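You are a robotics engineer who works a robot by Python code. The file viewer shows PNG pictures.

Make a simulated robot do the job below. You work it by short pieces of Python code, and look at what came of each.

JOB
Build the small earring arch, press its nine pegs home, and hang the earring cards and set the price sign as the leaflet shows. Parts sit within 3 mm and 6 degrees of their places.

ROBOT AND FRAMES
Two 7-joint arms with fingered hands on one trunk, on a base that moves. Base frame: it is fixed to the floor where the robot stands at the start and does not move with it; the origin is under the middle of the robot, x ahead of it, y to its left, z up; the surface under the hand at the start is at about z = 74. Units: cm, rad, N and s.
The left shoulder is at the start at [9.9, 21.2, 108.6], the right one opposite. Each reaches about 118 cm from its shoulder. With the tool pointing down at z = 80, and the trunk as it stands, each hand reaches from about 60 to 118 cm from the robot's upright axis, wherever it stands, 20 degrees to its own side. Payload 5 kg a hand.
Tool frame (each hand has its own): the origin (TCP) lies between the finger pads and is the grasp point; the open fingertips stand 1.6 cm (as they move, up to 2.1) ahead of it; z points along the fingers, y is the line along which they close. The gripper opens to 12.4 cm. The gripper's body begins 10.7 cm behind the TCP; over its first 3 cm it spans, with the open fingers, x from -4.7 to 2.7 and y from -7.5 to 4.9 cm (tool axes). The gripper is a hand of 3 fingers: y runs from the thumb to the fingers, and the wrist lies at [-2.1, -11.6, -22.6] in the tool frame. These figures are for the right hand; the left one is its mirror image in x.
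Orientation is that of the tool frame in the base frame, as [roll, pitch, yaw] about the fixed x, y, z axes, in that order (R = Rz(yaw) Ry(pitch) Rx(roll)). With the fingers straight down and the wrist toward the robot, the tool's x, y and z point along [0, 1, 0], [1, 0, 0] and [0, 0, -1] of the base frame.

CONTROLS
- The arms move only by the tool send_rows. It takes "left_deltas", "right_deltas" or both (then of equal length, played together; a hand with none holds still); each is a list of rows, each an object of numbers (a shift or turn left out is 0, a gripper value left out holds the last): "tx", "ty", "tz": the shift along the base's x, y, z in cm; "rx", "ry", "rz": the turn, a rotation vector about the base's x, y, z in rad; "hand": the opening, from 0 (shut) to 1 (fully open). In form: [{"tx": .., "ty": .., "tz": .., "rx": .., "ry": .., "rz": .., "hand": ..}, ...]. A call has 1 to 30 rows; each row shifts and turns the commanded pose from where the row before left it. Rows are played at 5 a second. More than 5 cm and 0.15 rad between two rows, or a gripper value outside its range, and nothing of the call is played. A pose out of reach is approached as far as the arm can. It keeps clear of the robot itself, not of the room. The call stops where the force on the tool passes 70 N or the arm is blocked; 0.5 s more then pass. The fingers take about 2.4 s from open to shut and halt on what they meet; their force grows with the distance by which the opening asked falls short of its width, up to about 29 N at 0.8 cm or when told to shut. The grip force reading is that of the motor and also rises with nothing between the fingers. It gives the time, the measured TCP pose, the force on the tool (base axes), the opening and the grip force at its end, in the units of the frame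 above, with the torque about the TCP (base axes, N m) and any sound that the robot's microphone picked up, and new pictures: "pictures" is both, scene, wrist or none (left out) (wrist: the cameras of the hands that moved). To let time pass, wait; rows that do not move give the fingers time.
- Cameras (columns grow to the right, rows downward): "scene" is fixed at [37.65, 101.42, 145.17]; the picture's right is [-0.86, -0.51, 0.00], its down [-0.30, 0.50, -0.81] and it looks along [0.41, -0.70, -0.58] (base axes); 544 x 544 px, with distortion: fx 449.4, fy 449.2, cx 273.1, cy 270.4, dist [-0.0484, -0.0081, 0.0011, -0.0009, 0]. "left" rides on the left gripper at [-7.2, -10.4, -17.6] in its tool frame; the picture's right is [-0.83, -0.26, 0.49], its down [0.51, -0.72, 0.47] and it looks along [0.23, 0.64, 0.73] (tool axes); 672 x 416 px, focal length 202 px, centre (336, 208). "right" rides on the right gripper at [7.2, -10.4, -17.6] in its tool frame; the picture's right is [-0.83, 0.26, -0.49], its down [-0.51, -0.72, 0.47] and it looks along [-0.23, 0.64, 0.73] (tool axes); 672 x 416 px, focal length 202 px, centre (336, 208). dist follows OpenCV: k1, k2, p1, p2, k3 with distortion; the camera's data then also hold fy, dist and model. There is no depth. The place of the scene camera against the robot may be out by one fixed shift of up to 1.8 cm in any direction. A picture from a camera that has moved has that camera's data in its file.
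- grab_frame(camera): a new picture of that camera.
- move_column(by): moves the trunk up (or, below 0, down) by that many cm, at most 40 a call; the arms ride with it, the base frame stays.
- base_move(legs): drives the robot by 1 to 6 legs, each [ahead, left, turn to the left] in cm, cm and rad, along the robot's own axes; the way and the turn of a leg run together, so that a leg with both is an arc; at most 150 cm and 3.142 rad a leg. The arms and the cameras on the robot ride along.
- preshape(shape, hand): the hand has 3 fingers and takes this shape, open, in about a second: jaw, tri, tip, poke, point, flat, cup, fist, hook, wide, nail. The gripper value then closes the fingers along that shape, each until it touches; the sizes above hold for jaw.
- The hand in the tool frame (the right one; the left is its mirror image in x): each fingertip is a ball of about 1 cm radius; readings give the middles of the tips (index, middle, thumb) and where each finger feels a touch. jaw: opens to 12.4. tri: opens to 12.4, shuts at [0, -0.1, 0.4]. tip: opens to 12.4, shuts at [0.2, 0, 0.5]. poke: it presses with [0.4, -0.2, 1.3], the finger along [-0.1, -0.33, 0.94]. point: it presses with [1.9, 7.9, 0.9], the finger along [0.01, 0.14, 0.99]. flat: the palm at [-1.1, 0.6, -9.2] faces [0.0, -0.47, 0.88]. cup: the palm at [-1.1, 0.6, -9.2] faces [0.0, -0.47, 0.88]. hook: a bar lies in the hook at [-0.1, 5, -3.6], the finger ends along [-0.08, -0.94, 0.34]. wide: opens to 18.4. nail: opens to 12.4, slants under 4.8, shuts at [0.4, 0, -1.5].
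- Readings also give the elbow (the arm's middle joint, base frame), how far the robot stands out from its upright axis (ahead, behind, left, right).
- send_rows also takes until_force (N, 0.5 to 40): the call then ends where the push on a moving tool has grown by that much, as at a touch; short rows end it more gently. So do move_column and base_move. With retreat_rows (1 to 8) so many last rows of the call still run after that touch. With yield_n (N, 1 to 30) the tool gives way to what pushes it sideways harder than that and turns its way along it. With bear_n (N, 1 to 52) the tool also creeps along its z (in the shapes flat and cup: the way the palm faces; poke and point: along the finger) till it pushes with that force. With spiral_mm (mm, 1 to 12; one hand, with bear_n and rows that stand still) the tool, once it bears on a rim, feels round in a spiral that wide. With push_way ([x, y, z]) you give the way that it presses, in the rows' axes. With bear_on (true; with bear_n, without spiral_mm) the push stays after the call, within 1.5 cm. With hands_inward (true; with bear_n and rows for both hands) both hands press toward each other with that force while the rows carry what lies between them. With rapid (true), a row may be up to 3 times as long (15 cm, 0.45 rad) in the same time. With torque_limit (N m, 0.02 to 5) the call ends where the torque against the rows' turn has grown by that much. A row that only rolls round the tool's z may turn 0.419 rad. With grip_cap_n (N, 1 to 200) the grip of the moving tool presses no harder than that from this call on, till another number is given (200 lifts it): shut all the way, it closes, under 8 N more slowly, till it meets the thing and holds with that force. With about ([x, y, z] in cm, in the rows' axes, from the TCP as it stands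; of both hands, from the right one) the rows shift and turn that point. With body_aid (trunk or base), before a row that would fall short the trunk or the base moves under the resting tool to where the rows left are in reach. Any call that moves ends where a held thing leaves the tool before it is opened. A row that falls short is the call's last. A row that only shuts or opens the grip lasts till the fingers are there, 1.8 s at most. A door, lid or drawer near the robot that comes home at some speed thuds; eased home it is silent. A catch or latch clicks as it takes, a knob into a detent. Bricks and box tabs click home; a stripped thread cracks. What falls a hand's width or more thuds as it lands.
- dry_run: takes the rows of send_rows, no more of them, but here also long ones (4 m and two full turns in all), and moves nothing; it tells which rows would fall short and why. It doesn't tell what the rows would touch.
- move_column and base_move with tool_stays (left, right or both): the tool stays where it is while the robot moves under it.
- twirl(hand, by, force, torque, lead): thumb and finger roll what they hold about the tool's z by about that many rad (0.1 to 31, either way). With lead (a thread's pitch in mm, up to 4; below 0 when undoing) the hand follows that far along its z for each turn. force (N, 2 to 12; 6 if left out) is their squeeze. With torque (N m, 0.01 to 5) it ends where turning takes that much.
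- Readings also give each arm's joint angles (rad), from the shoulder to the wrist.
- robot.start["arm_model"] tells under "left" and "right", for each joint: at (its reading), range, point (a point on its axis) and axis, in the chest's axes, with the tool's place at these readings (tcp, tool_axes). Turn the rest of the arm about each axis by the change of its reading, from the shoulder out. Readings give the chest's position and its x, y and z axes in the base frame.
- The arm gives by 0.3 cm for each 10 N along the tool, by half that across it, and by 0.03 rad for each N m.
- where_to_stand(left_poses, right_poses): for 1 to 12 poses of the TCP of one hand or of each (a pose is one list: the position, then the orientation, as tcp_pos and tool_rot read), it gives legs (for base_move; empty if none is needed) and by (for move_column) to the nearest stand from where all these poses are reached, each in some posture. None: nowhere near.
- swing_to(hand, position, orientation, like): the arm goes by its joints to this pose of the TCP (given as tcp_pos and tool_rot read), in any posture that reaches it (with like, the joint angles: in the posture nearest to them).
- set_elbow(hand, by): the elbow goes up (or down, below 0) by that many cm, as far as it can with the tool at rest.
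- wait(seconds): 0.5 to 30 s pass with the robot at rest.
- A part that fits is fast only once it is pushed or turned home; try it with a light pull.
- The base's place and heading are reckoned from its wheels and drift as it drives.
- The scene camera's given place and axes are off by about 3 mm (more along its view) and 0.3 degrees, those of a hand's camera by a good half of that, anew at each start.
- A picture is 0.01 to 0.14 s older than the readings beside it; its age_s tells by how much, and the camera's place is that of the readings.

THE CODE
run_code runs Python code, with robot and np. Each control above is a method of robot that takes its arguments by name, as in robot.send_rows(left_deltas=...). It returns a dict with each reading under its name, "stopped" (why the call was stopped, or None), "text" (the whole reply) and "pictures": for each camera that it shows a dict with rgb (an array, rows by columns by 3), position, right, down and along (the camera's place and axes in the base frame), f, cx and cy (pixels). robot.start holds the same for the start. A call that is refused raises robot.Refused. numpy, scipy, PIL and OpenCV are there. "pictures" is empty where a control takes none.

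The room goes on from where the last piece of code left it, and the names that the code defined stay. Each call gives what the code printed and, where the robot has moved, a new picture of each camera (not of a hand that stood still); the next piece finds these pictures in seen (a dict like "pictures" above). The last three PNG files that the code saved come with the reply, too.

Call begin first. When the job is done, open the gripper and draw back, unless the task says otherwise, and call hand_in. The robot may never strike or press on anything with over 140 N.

Request:
begin()

```text
The code runs in /workdir/runs/start0.
t: 0.0
left_tcp_pos: [63.44, 24.19, 100.74]
left_tool_rot: [3.141, 0.002, 1.572]
left_wrist_force: [-0.7, -0.5, -0.4]
left_moment: [0.03, -0.02, 0.0]
left_opening: 12.37
left_grip_force: 0.0
left_shape: jaw
left_fingertips: [[-0.9, 7.12, 0.39], [1.52, 7.11, 0.48], [-0.02, -7.19, 0.28]]
left_joint angles: [1.6, 0.833, -0.417, 2.288, 1.016, -2.011, 0.869]
left_elbow: [38.98, 55.53, 92.33]
right_tcp_pos: [65.88, -21.82, 106.28]
right_tool_rot: [-3.14, 0.0, 1.571]
right_wrist_force: [-0.3, 0.3, 0.7]
right_moment: [0.01, -0.01, 0.01]
right_opening: 12.36
right_grip_force: 0.0
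right_shape: jaw
right_fingertips: [[0.88, 7.08, 0.43], [-1.62, 7.2, 0.45], [-0.06, -7.2, 0.15]]
right_joint angles: [1.916, 0.89, -0.7, 2.185, -1.988, 1.913, -2.168]
right_elbow: [41.58, -56.91, 102.41]
trunk travel left (down, up): [-27.5, 28.8]
robot x, y, heading: [0.08, -0.43, 0.001]
stands out: [75.4, 29.7, 65.0, 66.3]
chest position: [8.26, 0.03, 109.85]
chest axes: [[0.8074, 0.0, -0.59], [0.0, 1.0, 0.0], [0.59, 0.0, 0.8074]]
at 0 s; pictures: scene, right, left
```

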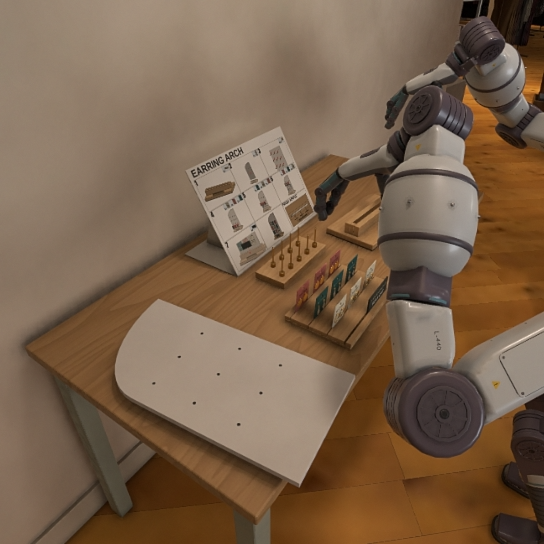

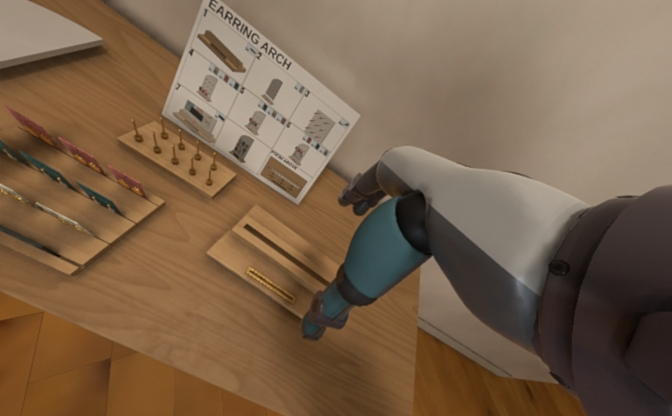

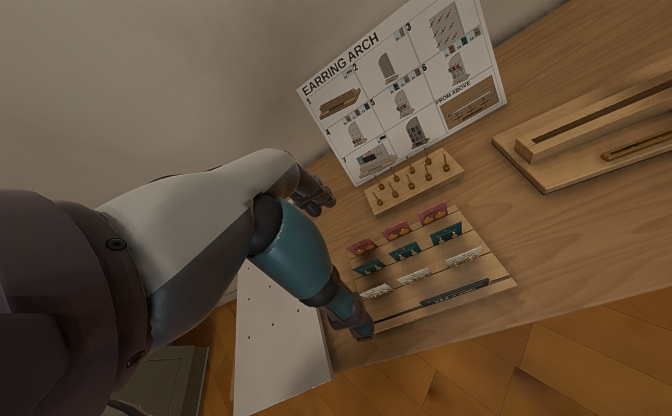

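```python
import cv2, json, time
from PIL import Image
from scipy.spatial.transform import Rotation as Rot
st=robot.start
print([k for k in st.keys()])
for c,p in st['pictures'].items():
    print(c,{k:v for k,v in p.items() if k!='rgb'})
print(st['arm_model'])
def crop(p,box,s,name):
    im=p['rgb'] if isinstance(p,dict) else p
    x0,y0,x1,y1=box
    o=cv2.resize(im[y0:y1,x0:x1],None,fx=s,fy=s,interpolation=cv2.INTER_CUBIC)
    Image.fromarray(o).save(name)
P=st['pictures']
crop(P['scene'],(170,110,410,360),4,'a.png')
crop(P['left'],(280,0,672,340),3,'b.png')
crop(P['right'],(0,0,400,340),3,'c.png')
```

```text
['stopped', 'text', 't', 'left_tcp_pos', 'left_tool_rot', 'left_wrist_force', 'left_moment', 'left_opening', 'left_grip_force', 'left_shape', 'left_fingertips', 'left_joint angles', 'left_elbow', 'right_tcp_pos', 'right_tool_rot', 'right_wrist_force', 'right_moment', 'right_opening', 'right_grip_force', 'right_shape', 'right_fingertips', 'right_joint angles', 'right_elbow', 'trunk travel left (down, up)', 'robot x, y, heading', 'stands out', 'chest position', 'chest axes', 'pictures', 'arm_model']
scene {'position': array([ 37.65, 101.42, 145.17]), 'right': array([-0.8621, -0.5067,  0.    ]), 'down': array([-0.2952,  0.5022, -0.8128]), 'along': array([ 0.4119, -0.7007, -0.5825]), 'f': 449.4, 'cx': 273.1, 'cy': 270.4, 'fy': 449.2, 'dist': array([-0.0484, -0.0081,  0.0011, -0.0009,  0.    ]), 'model': 'radial', 'age_s': 0.065}
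right {'position': array([ 55.42, -14.62, 124.15]), 'right': array([ 0.2618, -0.8301,  0.4923]), 'down': array([-0.7218, -0.5071, -0.471 ]), 'along': array([ 0.6406, -0.2321, -0.732 ]), 'f': 201.6, 'cx': 336.0, 'cy': 208.0, 'age_s': 0.043}
left {'position': array([ 52.87,  16.95, 118.49]), 'right': array([-0.2626, -0.8304, -0.4914]), 'down': array([-0.7209,  0.5074, -0.4722]), 'along': array([ 0.6414,  0.2303, -0.7318]), 'f': 201.6, 'cx': 336.0, 'cy': 208.0, 'age_s': 0.044}
{'left': {'at': [1.60029, 0.83165, -0.41696, 2.28865, 1.01613, -2.0101, 0.8697], 'range': [[-1.15192, 2.96706], [-0.40143, 2.56563], [-2.56563, 2.56563], [0.03491, 2.51327], [-2.86234, 2.86234], [-2.00713, 2.00713], [-3.00197, 3.00197]], 'point': [[2.0, 12.79, 0.0], [2.0, 21.17, 0.0], [11.66, 31.78, 0.28], [35.19, 55.55, 4.26], [34.29, 47.13, 16.13], [27.15, 26.36, 36.61], [32.42, 26.36, 35.02]], 'axis': [[0.0, -1.0, 0.0], [-0.0295, 0.0, 0.9996], [-0.6733, -0.7391, -0.0198], [0.6874, -0.6159, -0.3849], [0.2378, 0.6916, -0.682], [-0.2214, -0.6451, -0.7314], [-0.9571, 0.0, 0.2897]], 'slides': [False, False, False, False, False, False, False], 'tcp': [49.81, 24.23, 25.24], 'tool_axes': [[0.0, 1.0, 0.0], [0.8074, 0.0, 0.59], [0.59, 0.0, -0.8074]]}, 'right': {'at': [1.91672, 0.88994, -0.7004, 2.18498, -1.9881, 1.91271, -2.16752], 'range': [[-1.15192, 2.96706], [-0.40143, 2.56563], [-2.56563, 2.56563], [0.03491, 2.51327], [-2.86234, 2.86234], [-2.00713, 2.00713], [-3.00197, 3.00197]], 'point': [[2.0, -12.8, 0.0], [2.0, -21.17, 0.0], [10.5, -32.33, 3.06], [31.09, -56.89, 13.4], [30.89, -47.32, 24.4], [25.84, -23.91, 42.53], [31.11, -23.91, 40.94]], 'axis': [[0.0, -1.0, 0.0], [0.3391, 0.0, -0.9408], [0.5922, -0.777, 0.2134], [-0.7774, -0.4813, 0.4049], [-0.1681, 0.7794, 0.6036], [-0.239, 0.5618, -0.792], [0.9573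, 0.0, -0.289]], 'slides': [False, False, False, False, False, False, False], 'tcp': [48.51, -21.78, 31.17], 'tool_axes': [[0.0, 1.0, -0.0002], [0.8069, 0.0001, 0.5907], [0.5907, -0.0001, -0.8069]]}}
at 0 s; pictures: a.png, b.png, c.png
```

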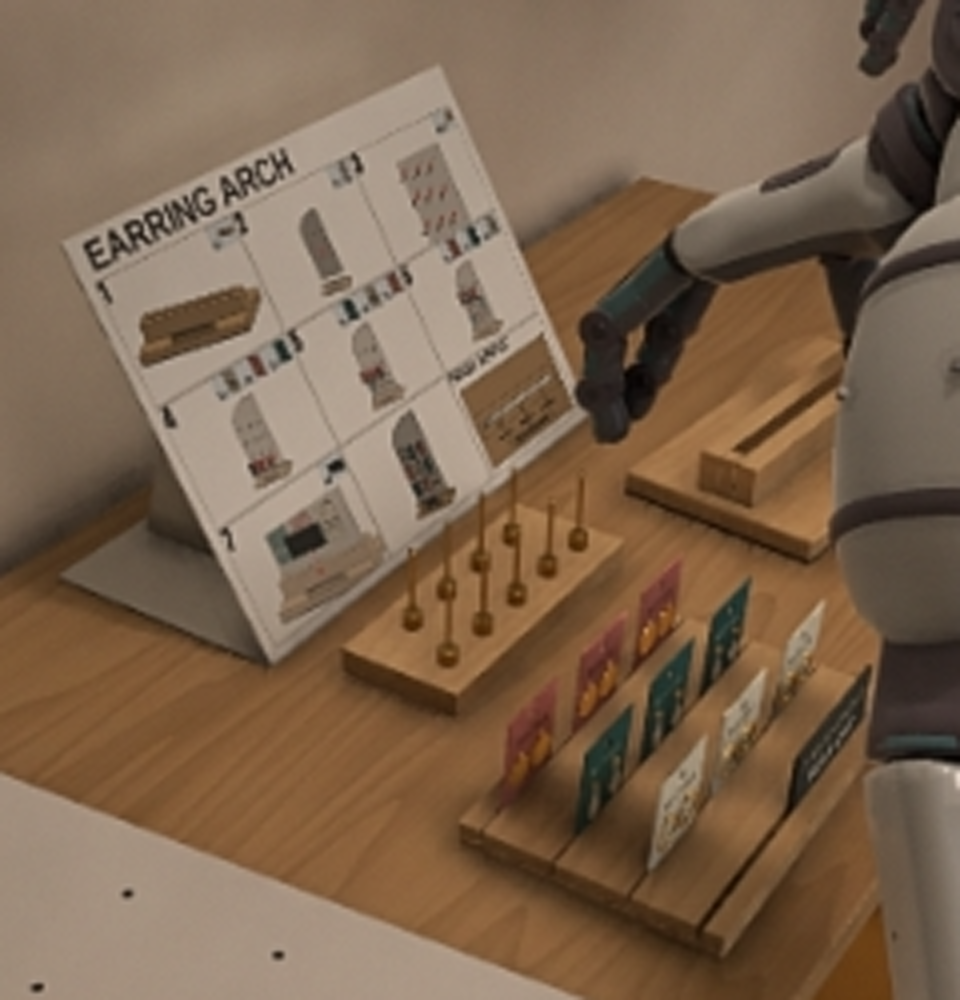

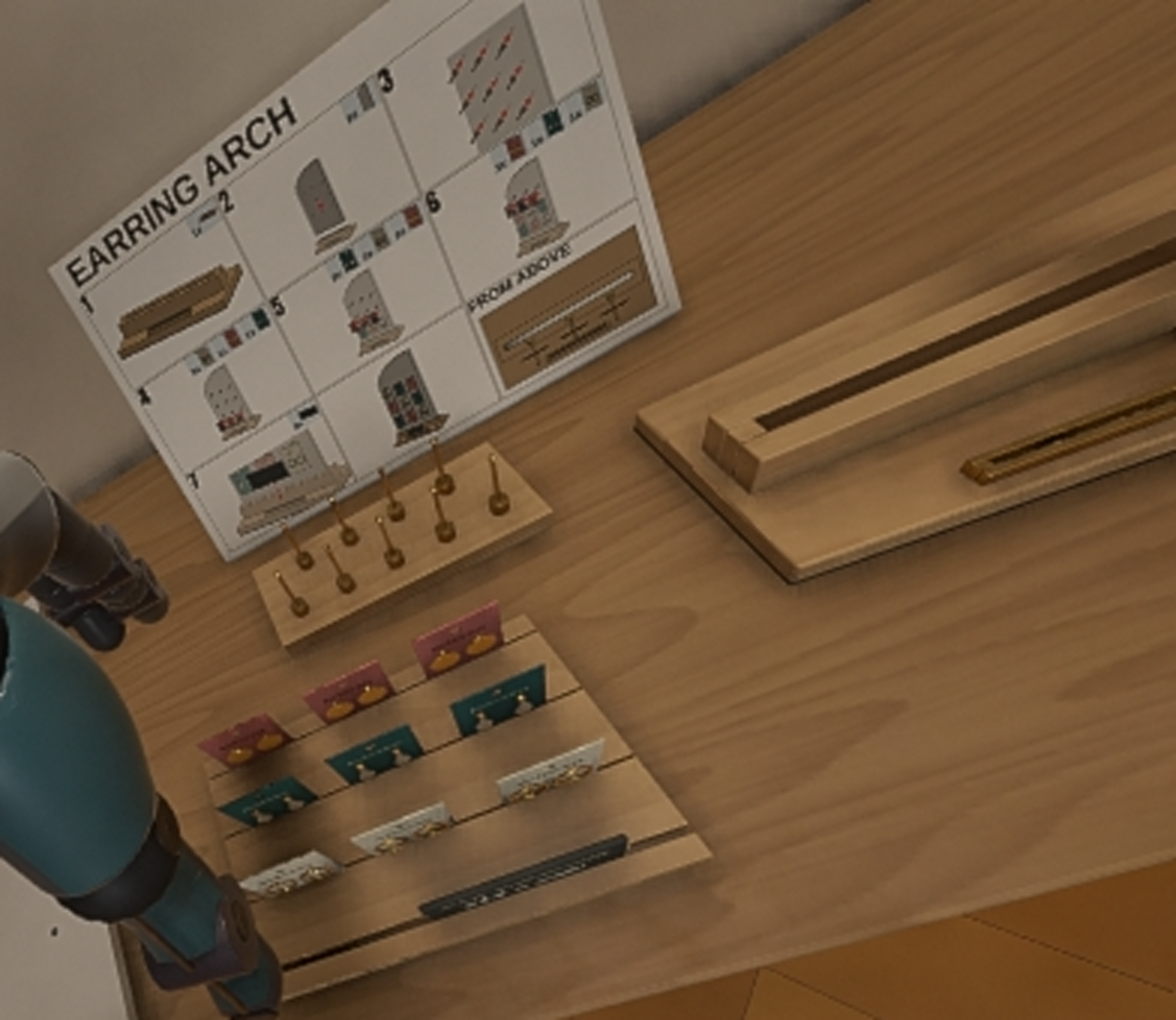

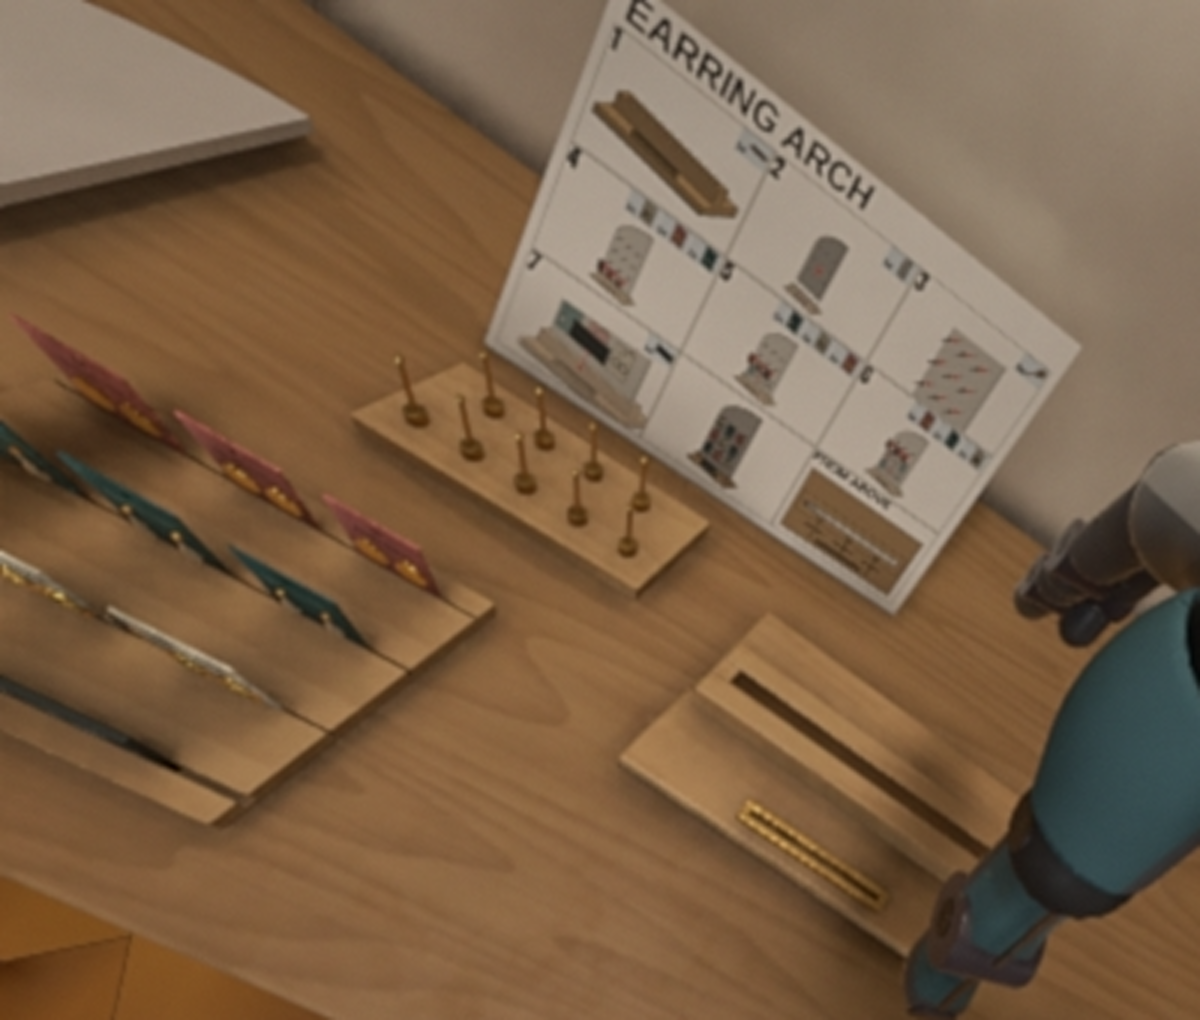

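```python
np.set_printoptions(precision=2,suppress=True,linewidth=150)
def camM(p): return np.array([p['right'],p['down'],p['along']],float)
def ray(p,u,v):
    if 'dist' in p and p['dist'] is not None:
        K=np.array([[p['f'],0,p['cx']],[0,p.get('fy',p['f']),p['cy']],[0,0,1.]])
        x,y=cv2.undistortPoints(np.array([[[u,v]]],float),K,np.array(p['dist'],float))[0,0]
    else:
        x,y=(u-p['cx'])/p['f'],(v-p['cy'])/p['f']
    d=camM(p).T@np.array([x,y,1.]); return np.array(p['position'],float),d/np.linalg.norm(d)
def onz(p,u,v,z):
    o,d=ray(p,u,v); return o+d*(z-o[2])/d[2]
def onplane(p,u,v,P0,n):
    o,d=ray(p,u,v); return o+d*((np.array(P0)-o)@n)/(d@n)
def proj(p,X):
    X=np.atleast_2d(np.array(X,float)); c=(X-p['position'])@camM(p).T
    x,y=c[:,0]/c[:,2],c[:,1]/c[:,2]
    if 'dist' in p and p['dist'] is not None:
        k1,k2,p1,p2,k3=p['dist']; r2=x*x+y*y; q=1+k1*r2+k2*r2**2+k3*r2**3
        x,y=x*q+2*p1*x*y+p2*(r2+2*x*x),y*q+p1*(r2+2*y*y)+2*p2*x*y
    return np.stack([p['f']*x+p['cx'],p.get('fy',p['f'])*y+p['cy']],1)
def tri(obs):
    A=np.zeros((3,3));b=np.zeros(3);R=[]
    for p,u,v in obs:
        o,d=ray(p,u,v); M=np.eye(3)-np.outer(d,d); A+=M;b+=M@o;R.append((o,M))
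    X=np.linalg.solve(A,b); return X,np.array([np.linalg.norm(M@(X-o)) for o,M in R])
S,L,R_=P['scene'],P['left'],P['right']
def sc(u,v): return (S,170+u/4,110+v/4)
def lf(u,v): return (L,280+u/3,v/3)
def rt(u,v): return (R_,u/3,v/3)
print('leaf BL',tri([sc(270,665),lf(228,562),rt(487,343)]))
print('leaf BR',tri([lf(680,310),rt(895,612)]))
print('leaf TL',tri([sc(63,242),lf(48,268)]))
print('leaf TR',tri([sc(440,67),rt(1080,347)]))
print('pegblk',tri([sc(457,695),lf(288,645),rt(352,413)]),tri([sc(622,540),lf(551,511),rt(637,588)]))
print('base',tri([sc(627,475),lf(637,415),rt(770,615)]),tri([sc(810,543),lf(793,573),rt(622,757)]))
print('rack',tri([lf(526,617),rt(494,605)]),tri([lf(711,855),rt(216,820)]))
for uv in [(158,299),(355,375),(300,483),(116,365),(26,346),(256,518),(332,154)]:
    print(uv,onz(S,*uv,74),onz(S,*uv,76))
for uv in [(202,333),(240,348),(280,365),(179,357),(218,374),(261,393),(154,383),(194,403),(239,424)]:
    print(uv,onz(S,*uv,76))
print(tri([(S,355,375),(R_,103,39)]))
```

```text
leaf BL (array([94.75, 23.06, 74.37]), array([0.21, 0.39, 0.49]))
leaf BR (array([ 91.62, -18.7 ,  74.91]), array([0.34, 0.34]))
leaf TL (array([109.66,  21.83, 100.44]), array([0.05, 0.05]))
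leaf TR (array([106.36, -19.62, 100.7 ]), array([0.18, 0.18]))
pegblk (array([81.37, 21.57, 76.18]), array([0.33, 0.5 , 0.6 ])) (array([80.  , -0.15, 76.23]), array([0.2 , 0.22, 0.32]))
base (array([83.87, -9.37, 75.84]), array([0.22, 0.2 , 0.34])) (array([68.3 , -6.85, 75.95]), array([0.15, 0.15, 0.3 ]))
rack (array([73.67,  5.89, 76.35]), array([0.29, 0.29])) (array([57.17,  6.95, 76.32]), array([0.24, 0.24]))
(158, 299) [106.59  41.    74.  ] [104.65  42.69  76.  ]
(355, 375) [54.7  39.13 74.  ] [54.22 40.88 76.  ]
(300, 483) [53.66 65.41 74.  ] [53.21 66.43 76.  ]
(116, 365) [99.2 62.2 74. ] [97.47 63.31 76.  ]
(26, 346) [120.84  68.66  74.  ] [118.5   69.58  76.  ]
(256, 518) [56.86 73.93 74.  ] [56.32 74.7  76.  ]
(332, 154) [109.67 -71.02  74.  ] [107.65 -66.18  76.  ]
(202, 333) [88.07 46.72 76.  ]
(240, 348) [78.25 46.27 76.  ]
(280, 365) [68.51 46.13 76.  ]
(179, 357) [87.76 54.92 76.  ]
(218, 374) [78.02 54.52 76.  ]
(261, 393) [68.1  54.19 76.  ]
(154, 383) [87.48 62.83 76.  ]
(194, 403) [77.7 62.6 76. ]
(239, 424) [67.84 62.13 76.  ]
(array([71.73, 32.17, 82.76]), array([20.35, 20.35]))
at 0 s; pictures: none, as the robot has not moved
```

```python
cur=dict(st)
LOG=[]
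def upd(r):
    global cur
    for k,v in r.items():
        if k!='pictures': cur[k]=v
    return r
def pos(h): return np.array(cur[h+'_tcp_pos'],float)
def rotm(h): return Rot.from_euler('xyz',cur[h+'_tool_rot']).as_matrix()
def eul(R): return Rot.from_matrix(R).as_euler('xyz').tolist()
def mkrows(dp,rv,step=4.0,rstep=0.12,hand=None,n=None):
    dp=np.array(dp,float);rv=np.array(rv,float)
    if n is None: n=max(1,int(np.ceil(np.linalg.norm(dp)/step)),int(np.ceil(np.linalg.norm(rv)/rstep)))
    rows=[]
    for i in range(n):
        d=dict(tx=dp[0]/n,ty=dp[1]/n,tz=dp[2]/n,rx=rv[0]/n,ry=rv[1]/n,rz=rv[2]/n)
        d={k:float(v) for k,v in d.items()}
        if hand is not None: d['hand']=float(hand)
        rows.append(d)
    return rows
def delta(h,p,R):
    dp=np.zeros(3) if p is None else np.array(p,float)-pos(h)
    rv=np.zeros(3) if R is None else Rot.from_matrix(R@rotm(h).T).as_rotvec()
    return dp,rv
def send(h,rows,**kw):
    r=None
    for i in range(0,len(rows),30):
        r=upd(robot.send_rows(**{h+'_deltas':rows[i:i+30]},**kw))
        if r['stopped']: 
            print('STOP',r['stopped']); break
    return r
def goto(h,p=None,R=None,step=4.0,rstep=0.12,hand=None,**kw):
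    dp,rv=delta(h,p,R)
    r=send(h,mkrows(dp,rv,step,rstep,hand),**kw)
    dp,rv=delta(h,p,R)
    if np.linalg.norm(dp)>0.3 or np.linalg.norm(rv)>0.02: print('resid',h,dp,rv)
    return r
def dry(h,p,R):
    dp,rv=delta(h,p,R)
    rows=mkrows(dp,rv)
    if len(rows)>30: rows=mkrows(dp,rv,n=30)
    return robot.dry_run(**{h+'_deltas':rows})['text']
def show(h=None):
    for hh in ([h] if h else ['left','right']):
        print(hh,pos(hh),np.round(cur[hh+'_tool_rot'],3).tolist(),'F',cur[hh+'_wrist_force'],'M',cur[hh+'_moment'],'open',cur[hh+'_opening'],'grip',cur[hh+'_grip_force'],'q',cur[hh+'_joint angles'],'el',cur[hh+'_elbow'])
def grab(c):
    r=robot.grab_frame(camera=c); return r['pictures'][c]
RD=np.array([[0,1,0],[1,0,0],[0,0,-1.]]).T
def Rx(a): return Rot.from_rotvec([a,0,0]).as_matrix()
def Ry(a): return Rot.from_rotvec([0,a,0]).as_matrix()
def Rz(a): return Rot.from_rotvec([0,0,a]).as_matrix()
CAMP={'left':np.array([-7.2,-10.4,-17.6]),'right':np.array([7.2,-10.4,-17.6])}
for h in ['left','right']:
    p=P[h]; print(h, rotm(h).T@(p['position']-pos(h)), (camM(p)@rotm(h)).round(4).tolist())
print(dry('left',[84,8,92],Ry(-0.45)@RD))
print(dry('right',[66,-35,106],RD))
```

```text
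left [ -7.26 -10.57 -17.74] [[-0.8291, -0.2639, 0.4929], [0.5092, -0.7206, 0.4708], [0.231, 0.6412, 0.7317]]
right [  7.2  -10.49 -17.85] [[-0.8302, 0.2608, -0.4927], [-0.507, -0.7212, 0.4721], [-0.2322, 0.6417, 0.731]]
every row is in reach
left fingertips at the last pose, as now bent (base frame): [[90.5, 7.1, 94.8], [90.6, 9.6, 94.7], [77.6, 8.1, 88.7]]
every row is in reach
right fingertips at the last pose, as now bent (base frame): [[73.1, -34.1, 105.7], [73.2, -36.6, 105.6], [58.8, -35.0, 105.9]]
at 0 s; pictures: scene
```

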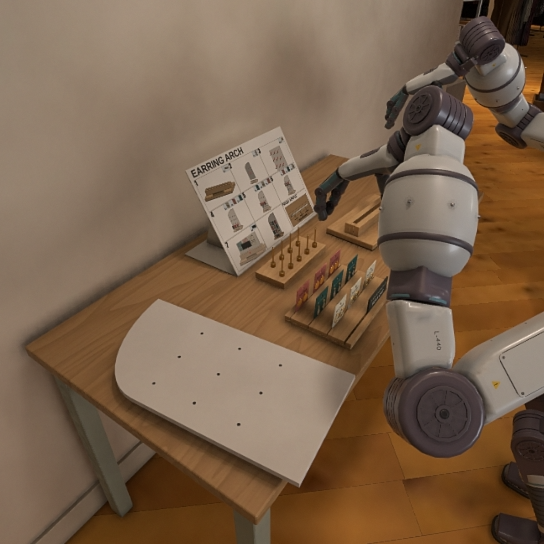

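```python
r=goto('left',[88,22,94],Rz(0.25)@Ry(-0.5)@RD,hand=0.3)
show()
pl=grab('left')
def rectify(p,O,ex,ey,w,h,s,name=None):
    # O: top-left corner; ex, ey unit vectors; s px per cm
    xs,ys=np.meshgrid(np.arange(int(w*s))/s,np.arange(int(h*s))/s)
    X=np.array(O)+xs[...,None]*np.array(ex)+ys[...,None]*np.array(ey)
    uv=proj(p,X.reshape(-1,3)).reshape(xs.shape+(2,)).astype(np.float32)
    o=cv2.remap(p['rgb'],uv[...,0],uv[...,1],cv2.INTER_CUBIC)
    if name: Image.fromarray(o).save(name)
    return o
TL=np.array([109.66,21.83,100.44]);TR=np.array([106.36,-19.62,100.7]);BL=np.array([94.75,23.06,74.37])
lex=(TR-TL)/np.linalg.norm(TR-TL);ley=(BL-TL)/np.linalg.norm(BL-TL)
o=rectify(pl,TL-lex-ley,lex,ley,44,32,32,'a.png')
```

```text
left [87.92 22.1  93.94] [2.65, -0.006, 1.817] F [-0.1, 0.2, 0.5] M [0.02, 0.01, 0.01] open 3.94 grip 1.5 q [1.593, 0.707, -0.782, 1.958, 0.213, -1.503, 0.993] el [42.74, 50.5, 89.13]
right [ 65.93 -21.82 106.25] [-3.14, 0.0, 1.571] F [0.4, 0.5, -0.2] M [-0.01, 0.01, -0.01] open 12.38 grip 0.1 q [1.915, 0.89, -0.702, 2.185, -1.99, 1.911, -2.168] el [41.58, -56.91, 102.41]
at 2 s; pictures: scene, left, a.png
```

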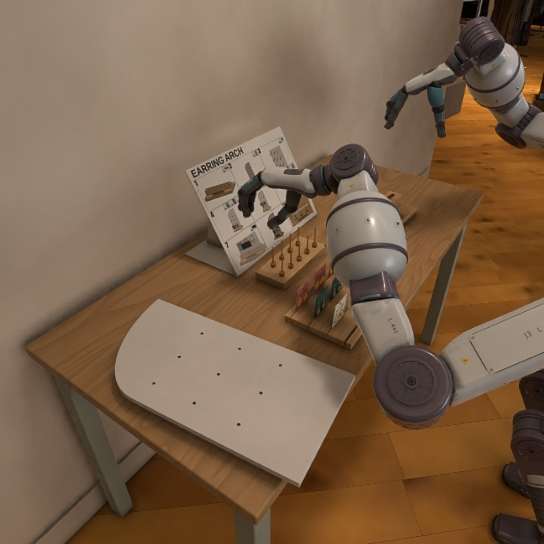

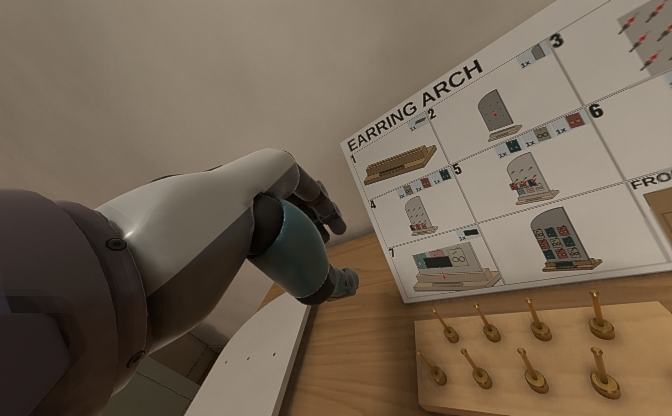

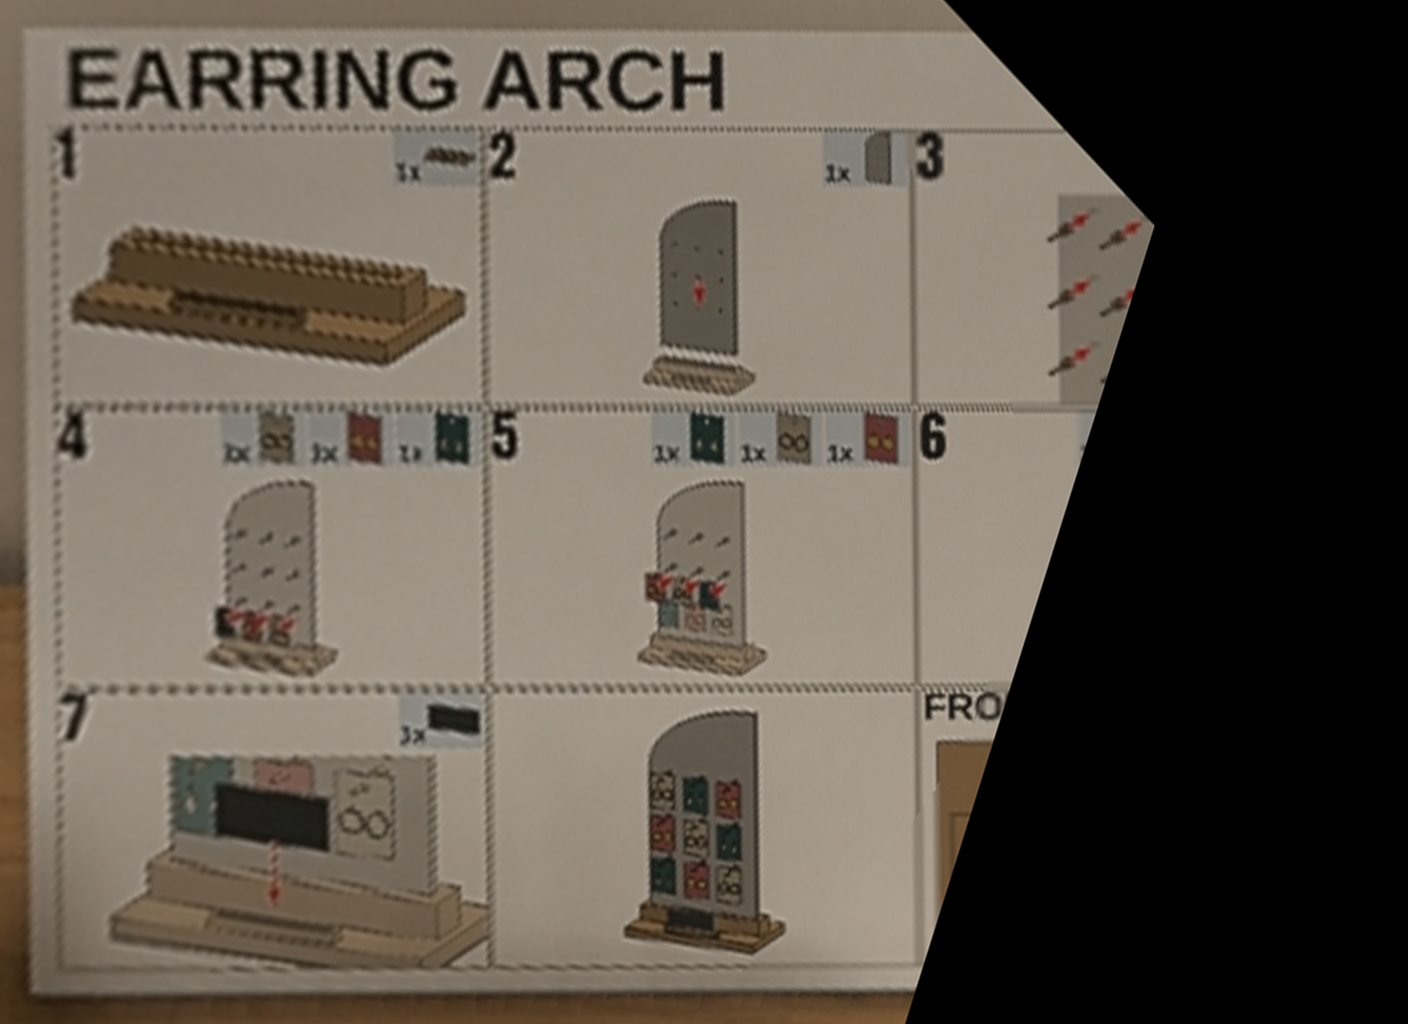

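```python
V={'leaf1':pl}
r=goto('left',[88,7,95],Rz(0.2)@Ry(-0.5)@RD)
pl=grab('left');V['leaf2']=pl
o=rectify(pl,TL+lex*14-ley,lex,ley,29,32,40,'a.png')
crop(pl,(380,250,672,416),4,'b.png')
```

```text
at 4 s; pictures: scene, left, a.png, b.png
```

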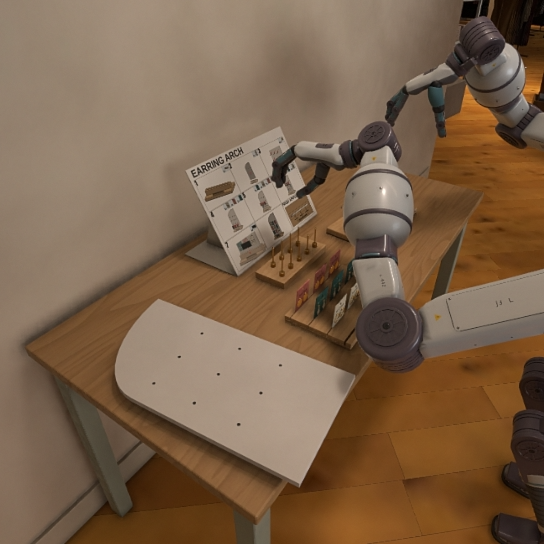

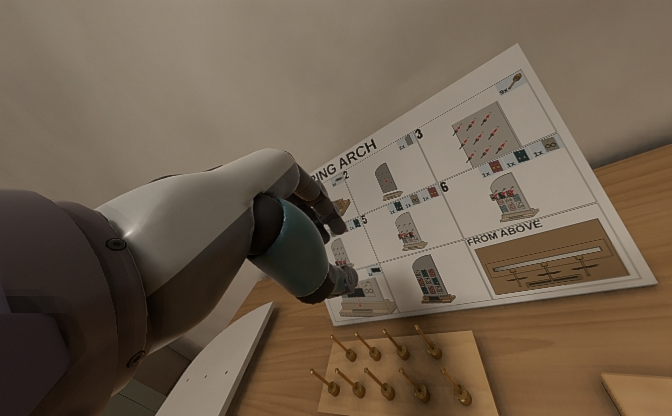

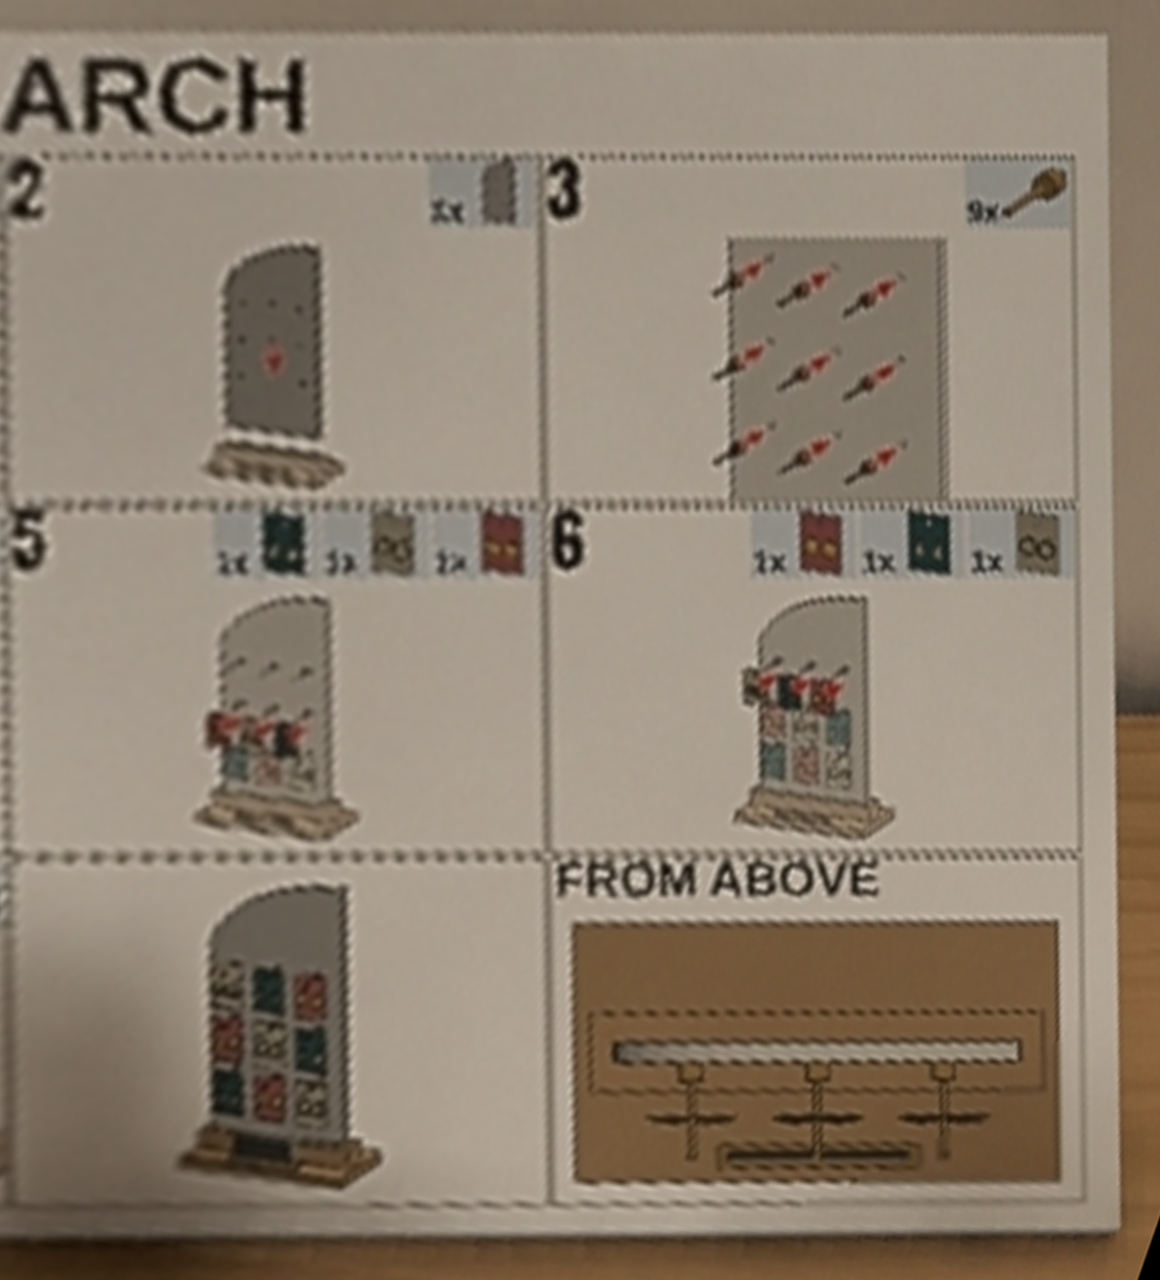

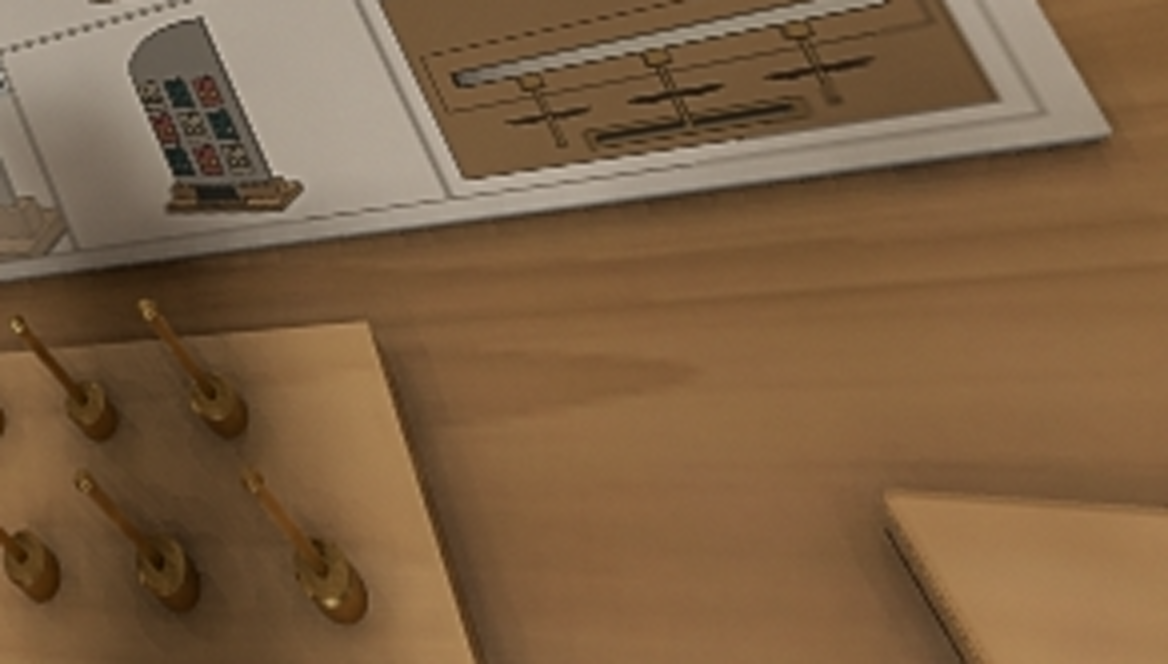

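```python
r=goto('left',[91,4,88.5],Rz(0.45)@Ry(-0.55)@RD,hand=0.1)
pl=grab('left');V['leaf3']=pl
o=rectify(pl,TL+lex*27+ley*20,lex,ley,14.5,10,90,'a.png')
r=goto('left',[84,24,89],Rz(0.3)@Ry(-0.2)@RD)
pl=grab('left');V['peg1']=pl
crop(pl,(340,130,672,416),4,'b.png')
show('left')
```

```text
left [83.93 24.2  89.  ] [2.94, 0.003, 1.87] F [0.4, 1.3, -0.9] M [-0.02, 0.0, 0.0] open 1.45 grip 0.1 q [1.541, 0.693, -0.682, 1.934, 0.419, -1.681, 0.944] el [42.08, 49.72, 87.22]
at 7 s; pictures: scene, left, a.png, b.png
```

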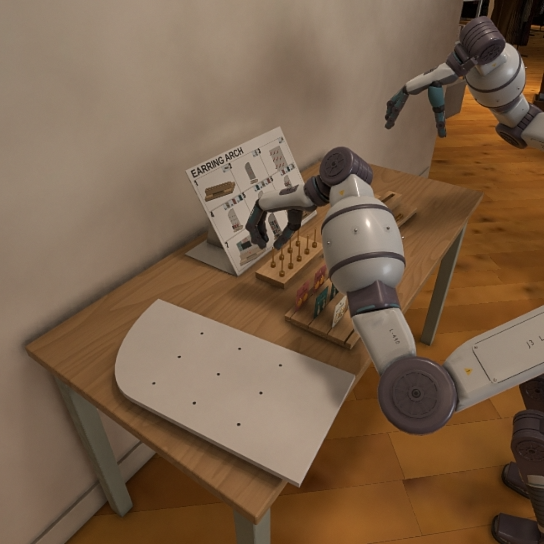

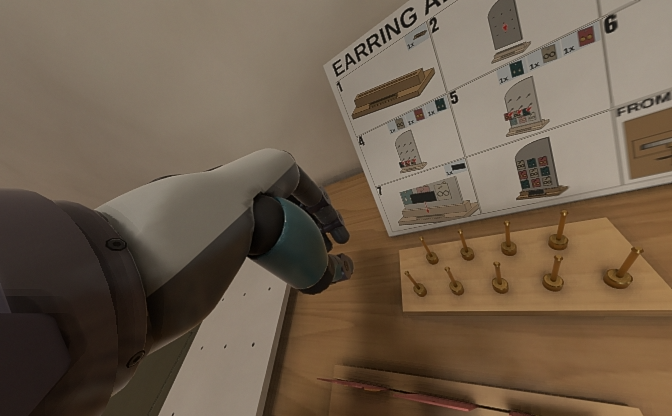

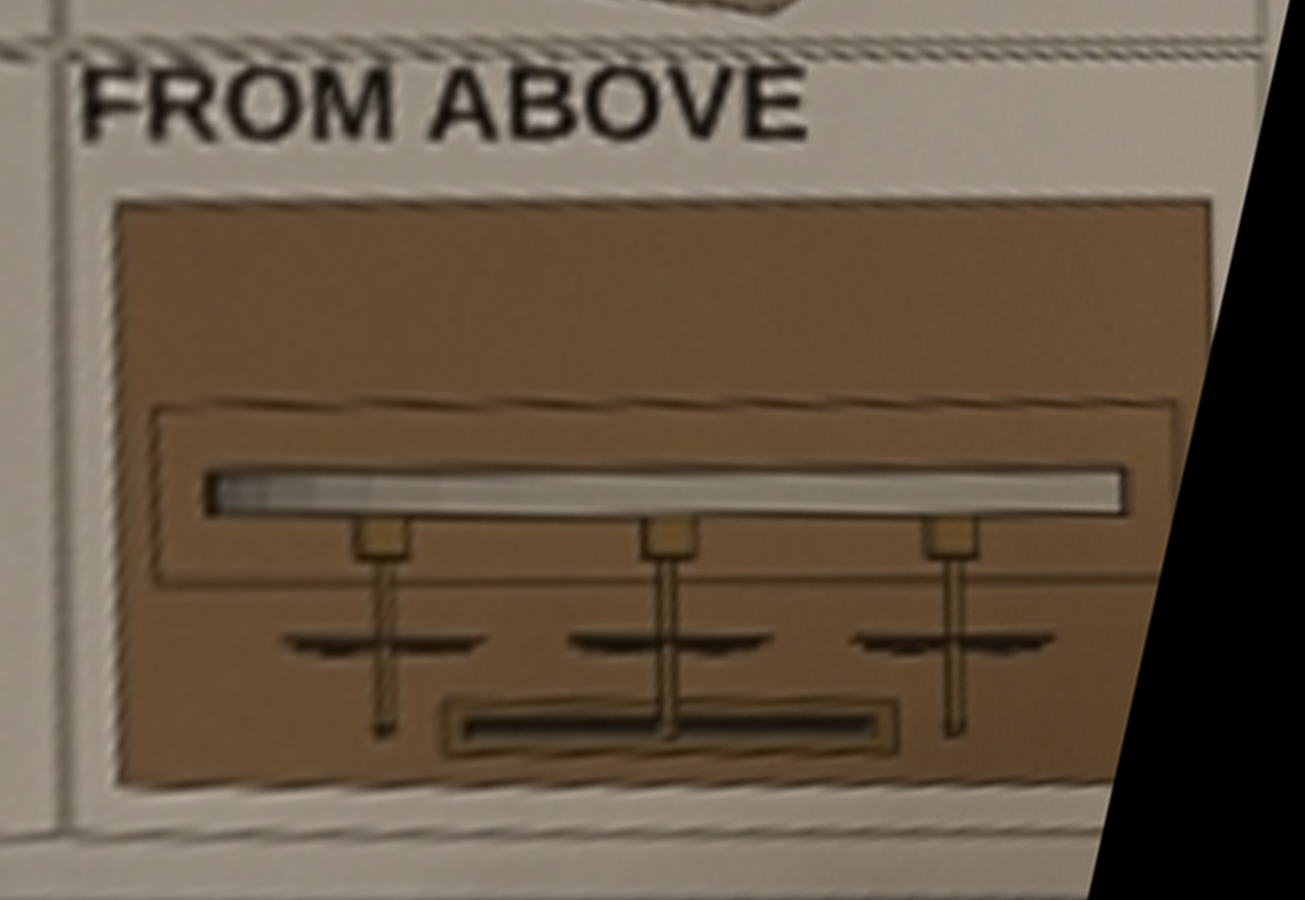

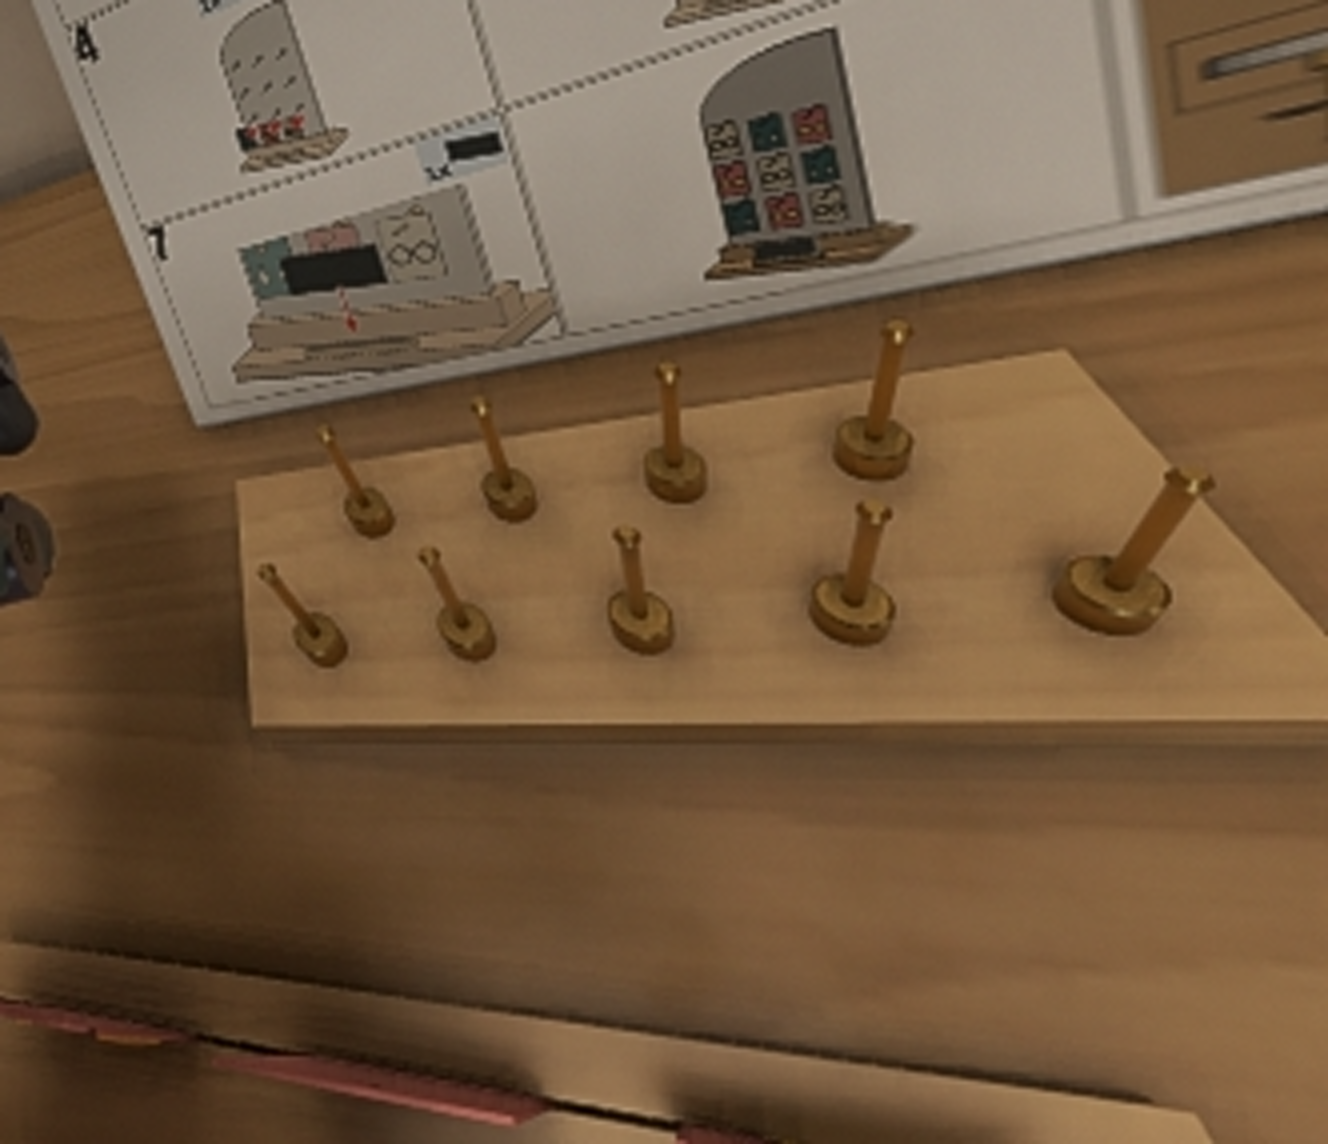

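```python
r=goto('left',[78,30,92],Rz(0.3)@Ry(-0.3)@RD)
V['peg2']=grab('left')
r=goto('left',[70,34,87],Rz(0.25)@Ry(-0.4)@RD)
pl=grab('left');V['card1']=pl
crop(pl,(340,130,672,416),4,'b.png')
show('left')
```

```text
left [70.04 33.92 86.94] [2.742, -0.001, 1.825] F [-0.6, 0.2, 0.5] M [-0.03, 0.02, 0.02] open 1.46 grip 0.1 q [1.133, 1.131, -0.494, 2.347, 0.37, -1.426, 1.122] el [23.1, 63.63, 91.32]
at 10 s; pictures: scene, left, b.png
```

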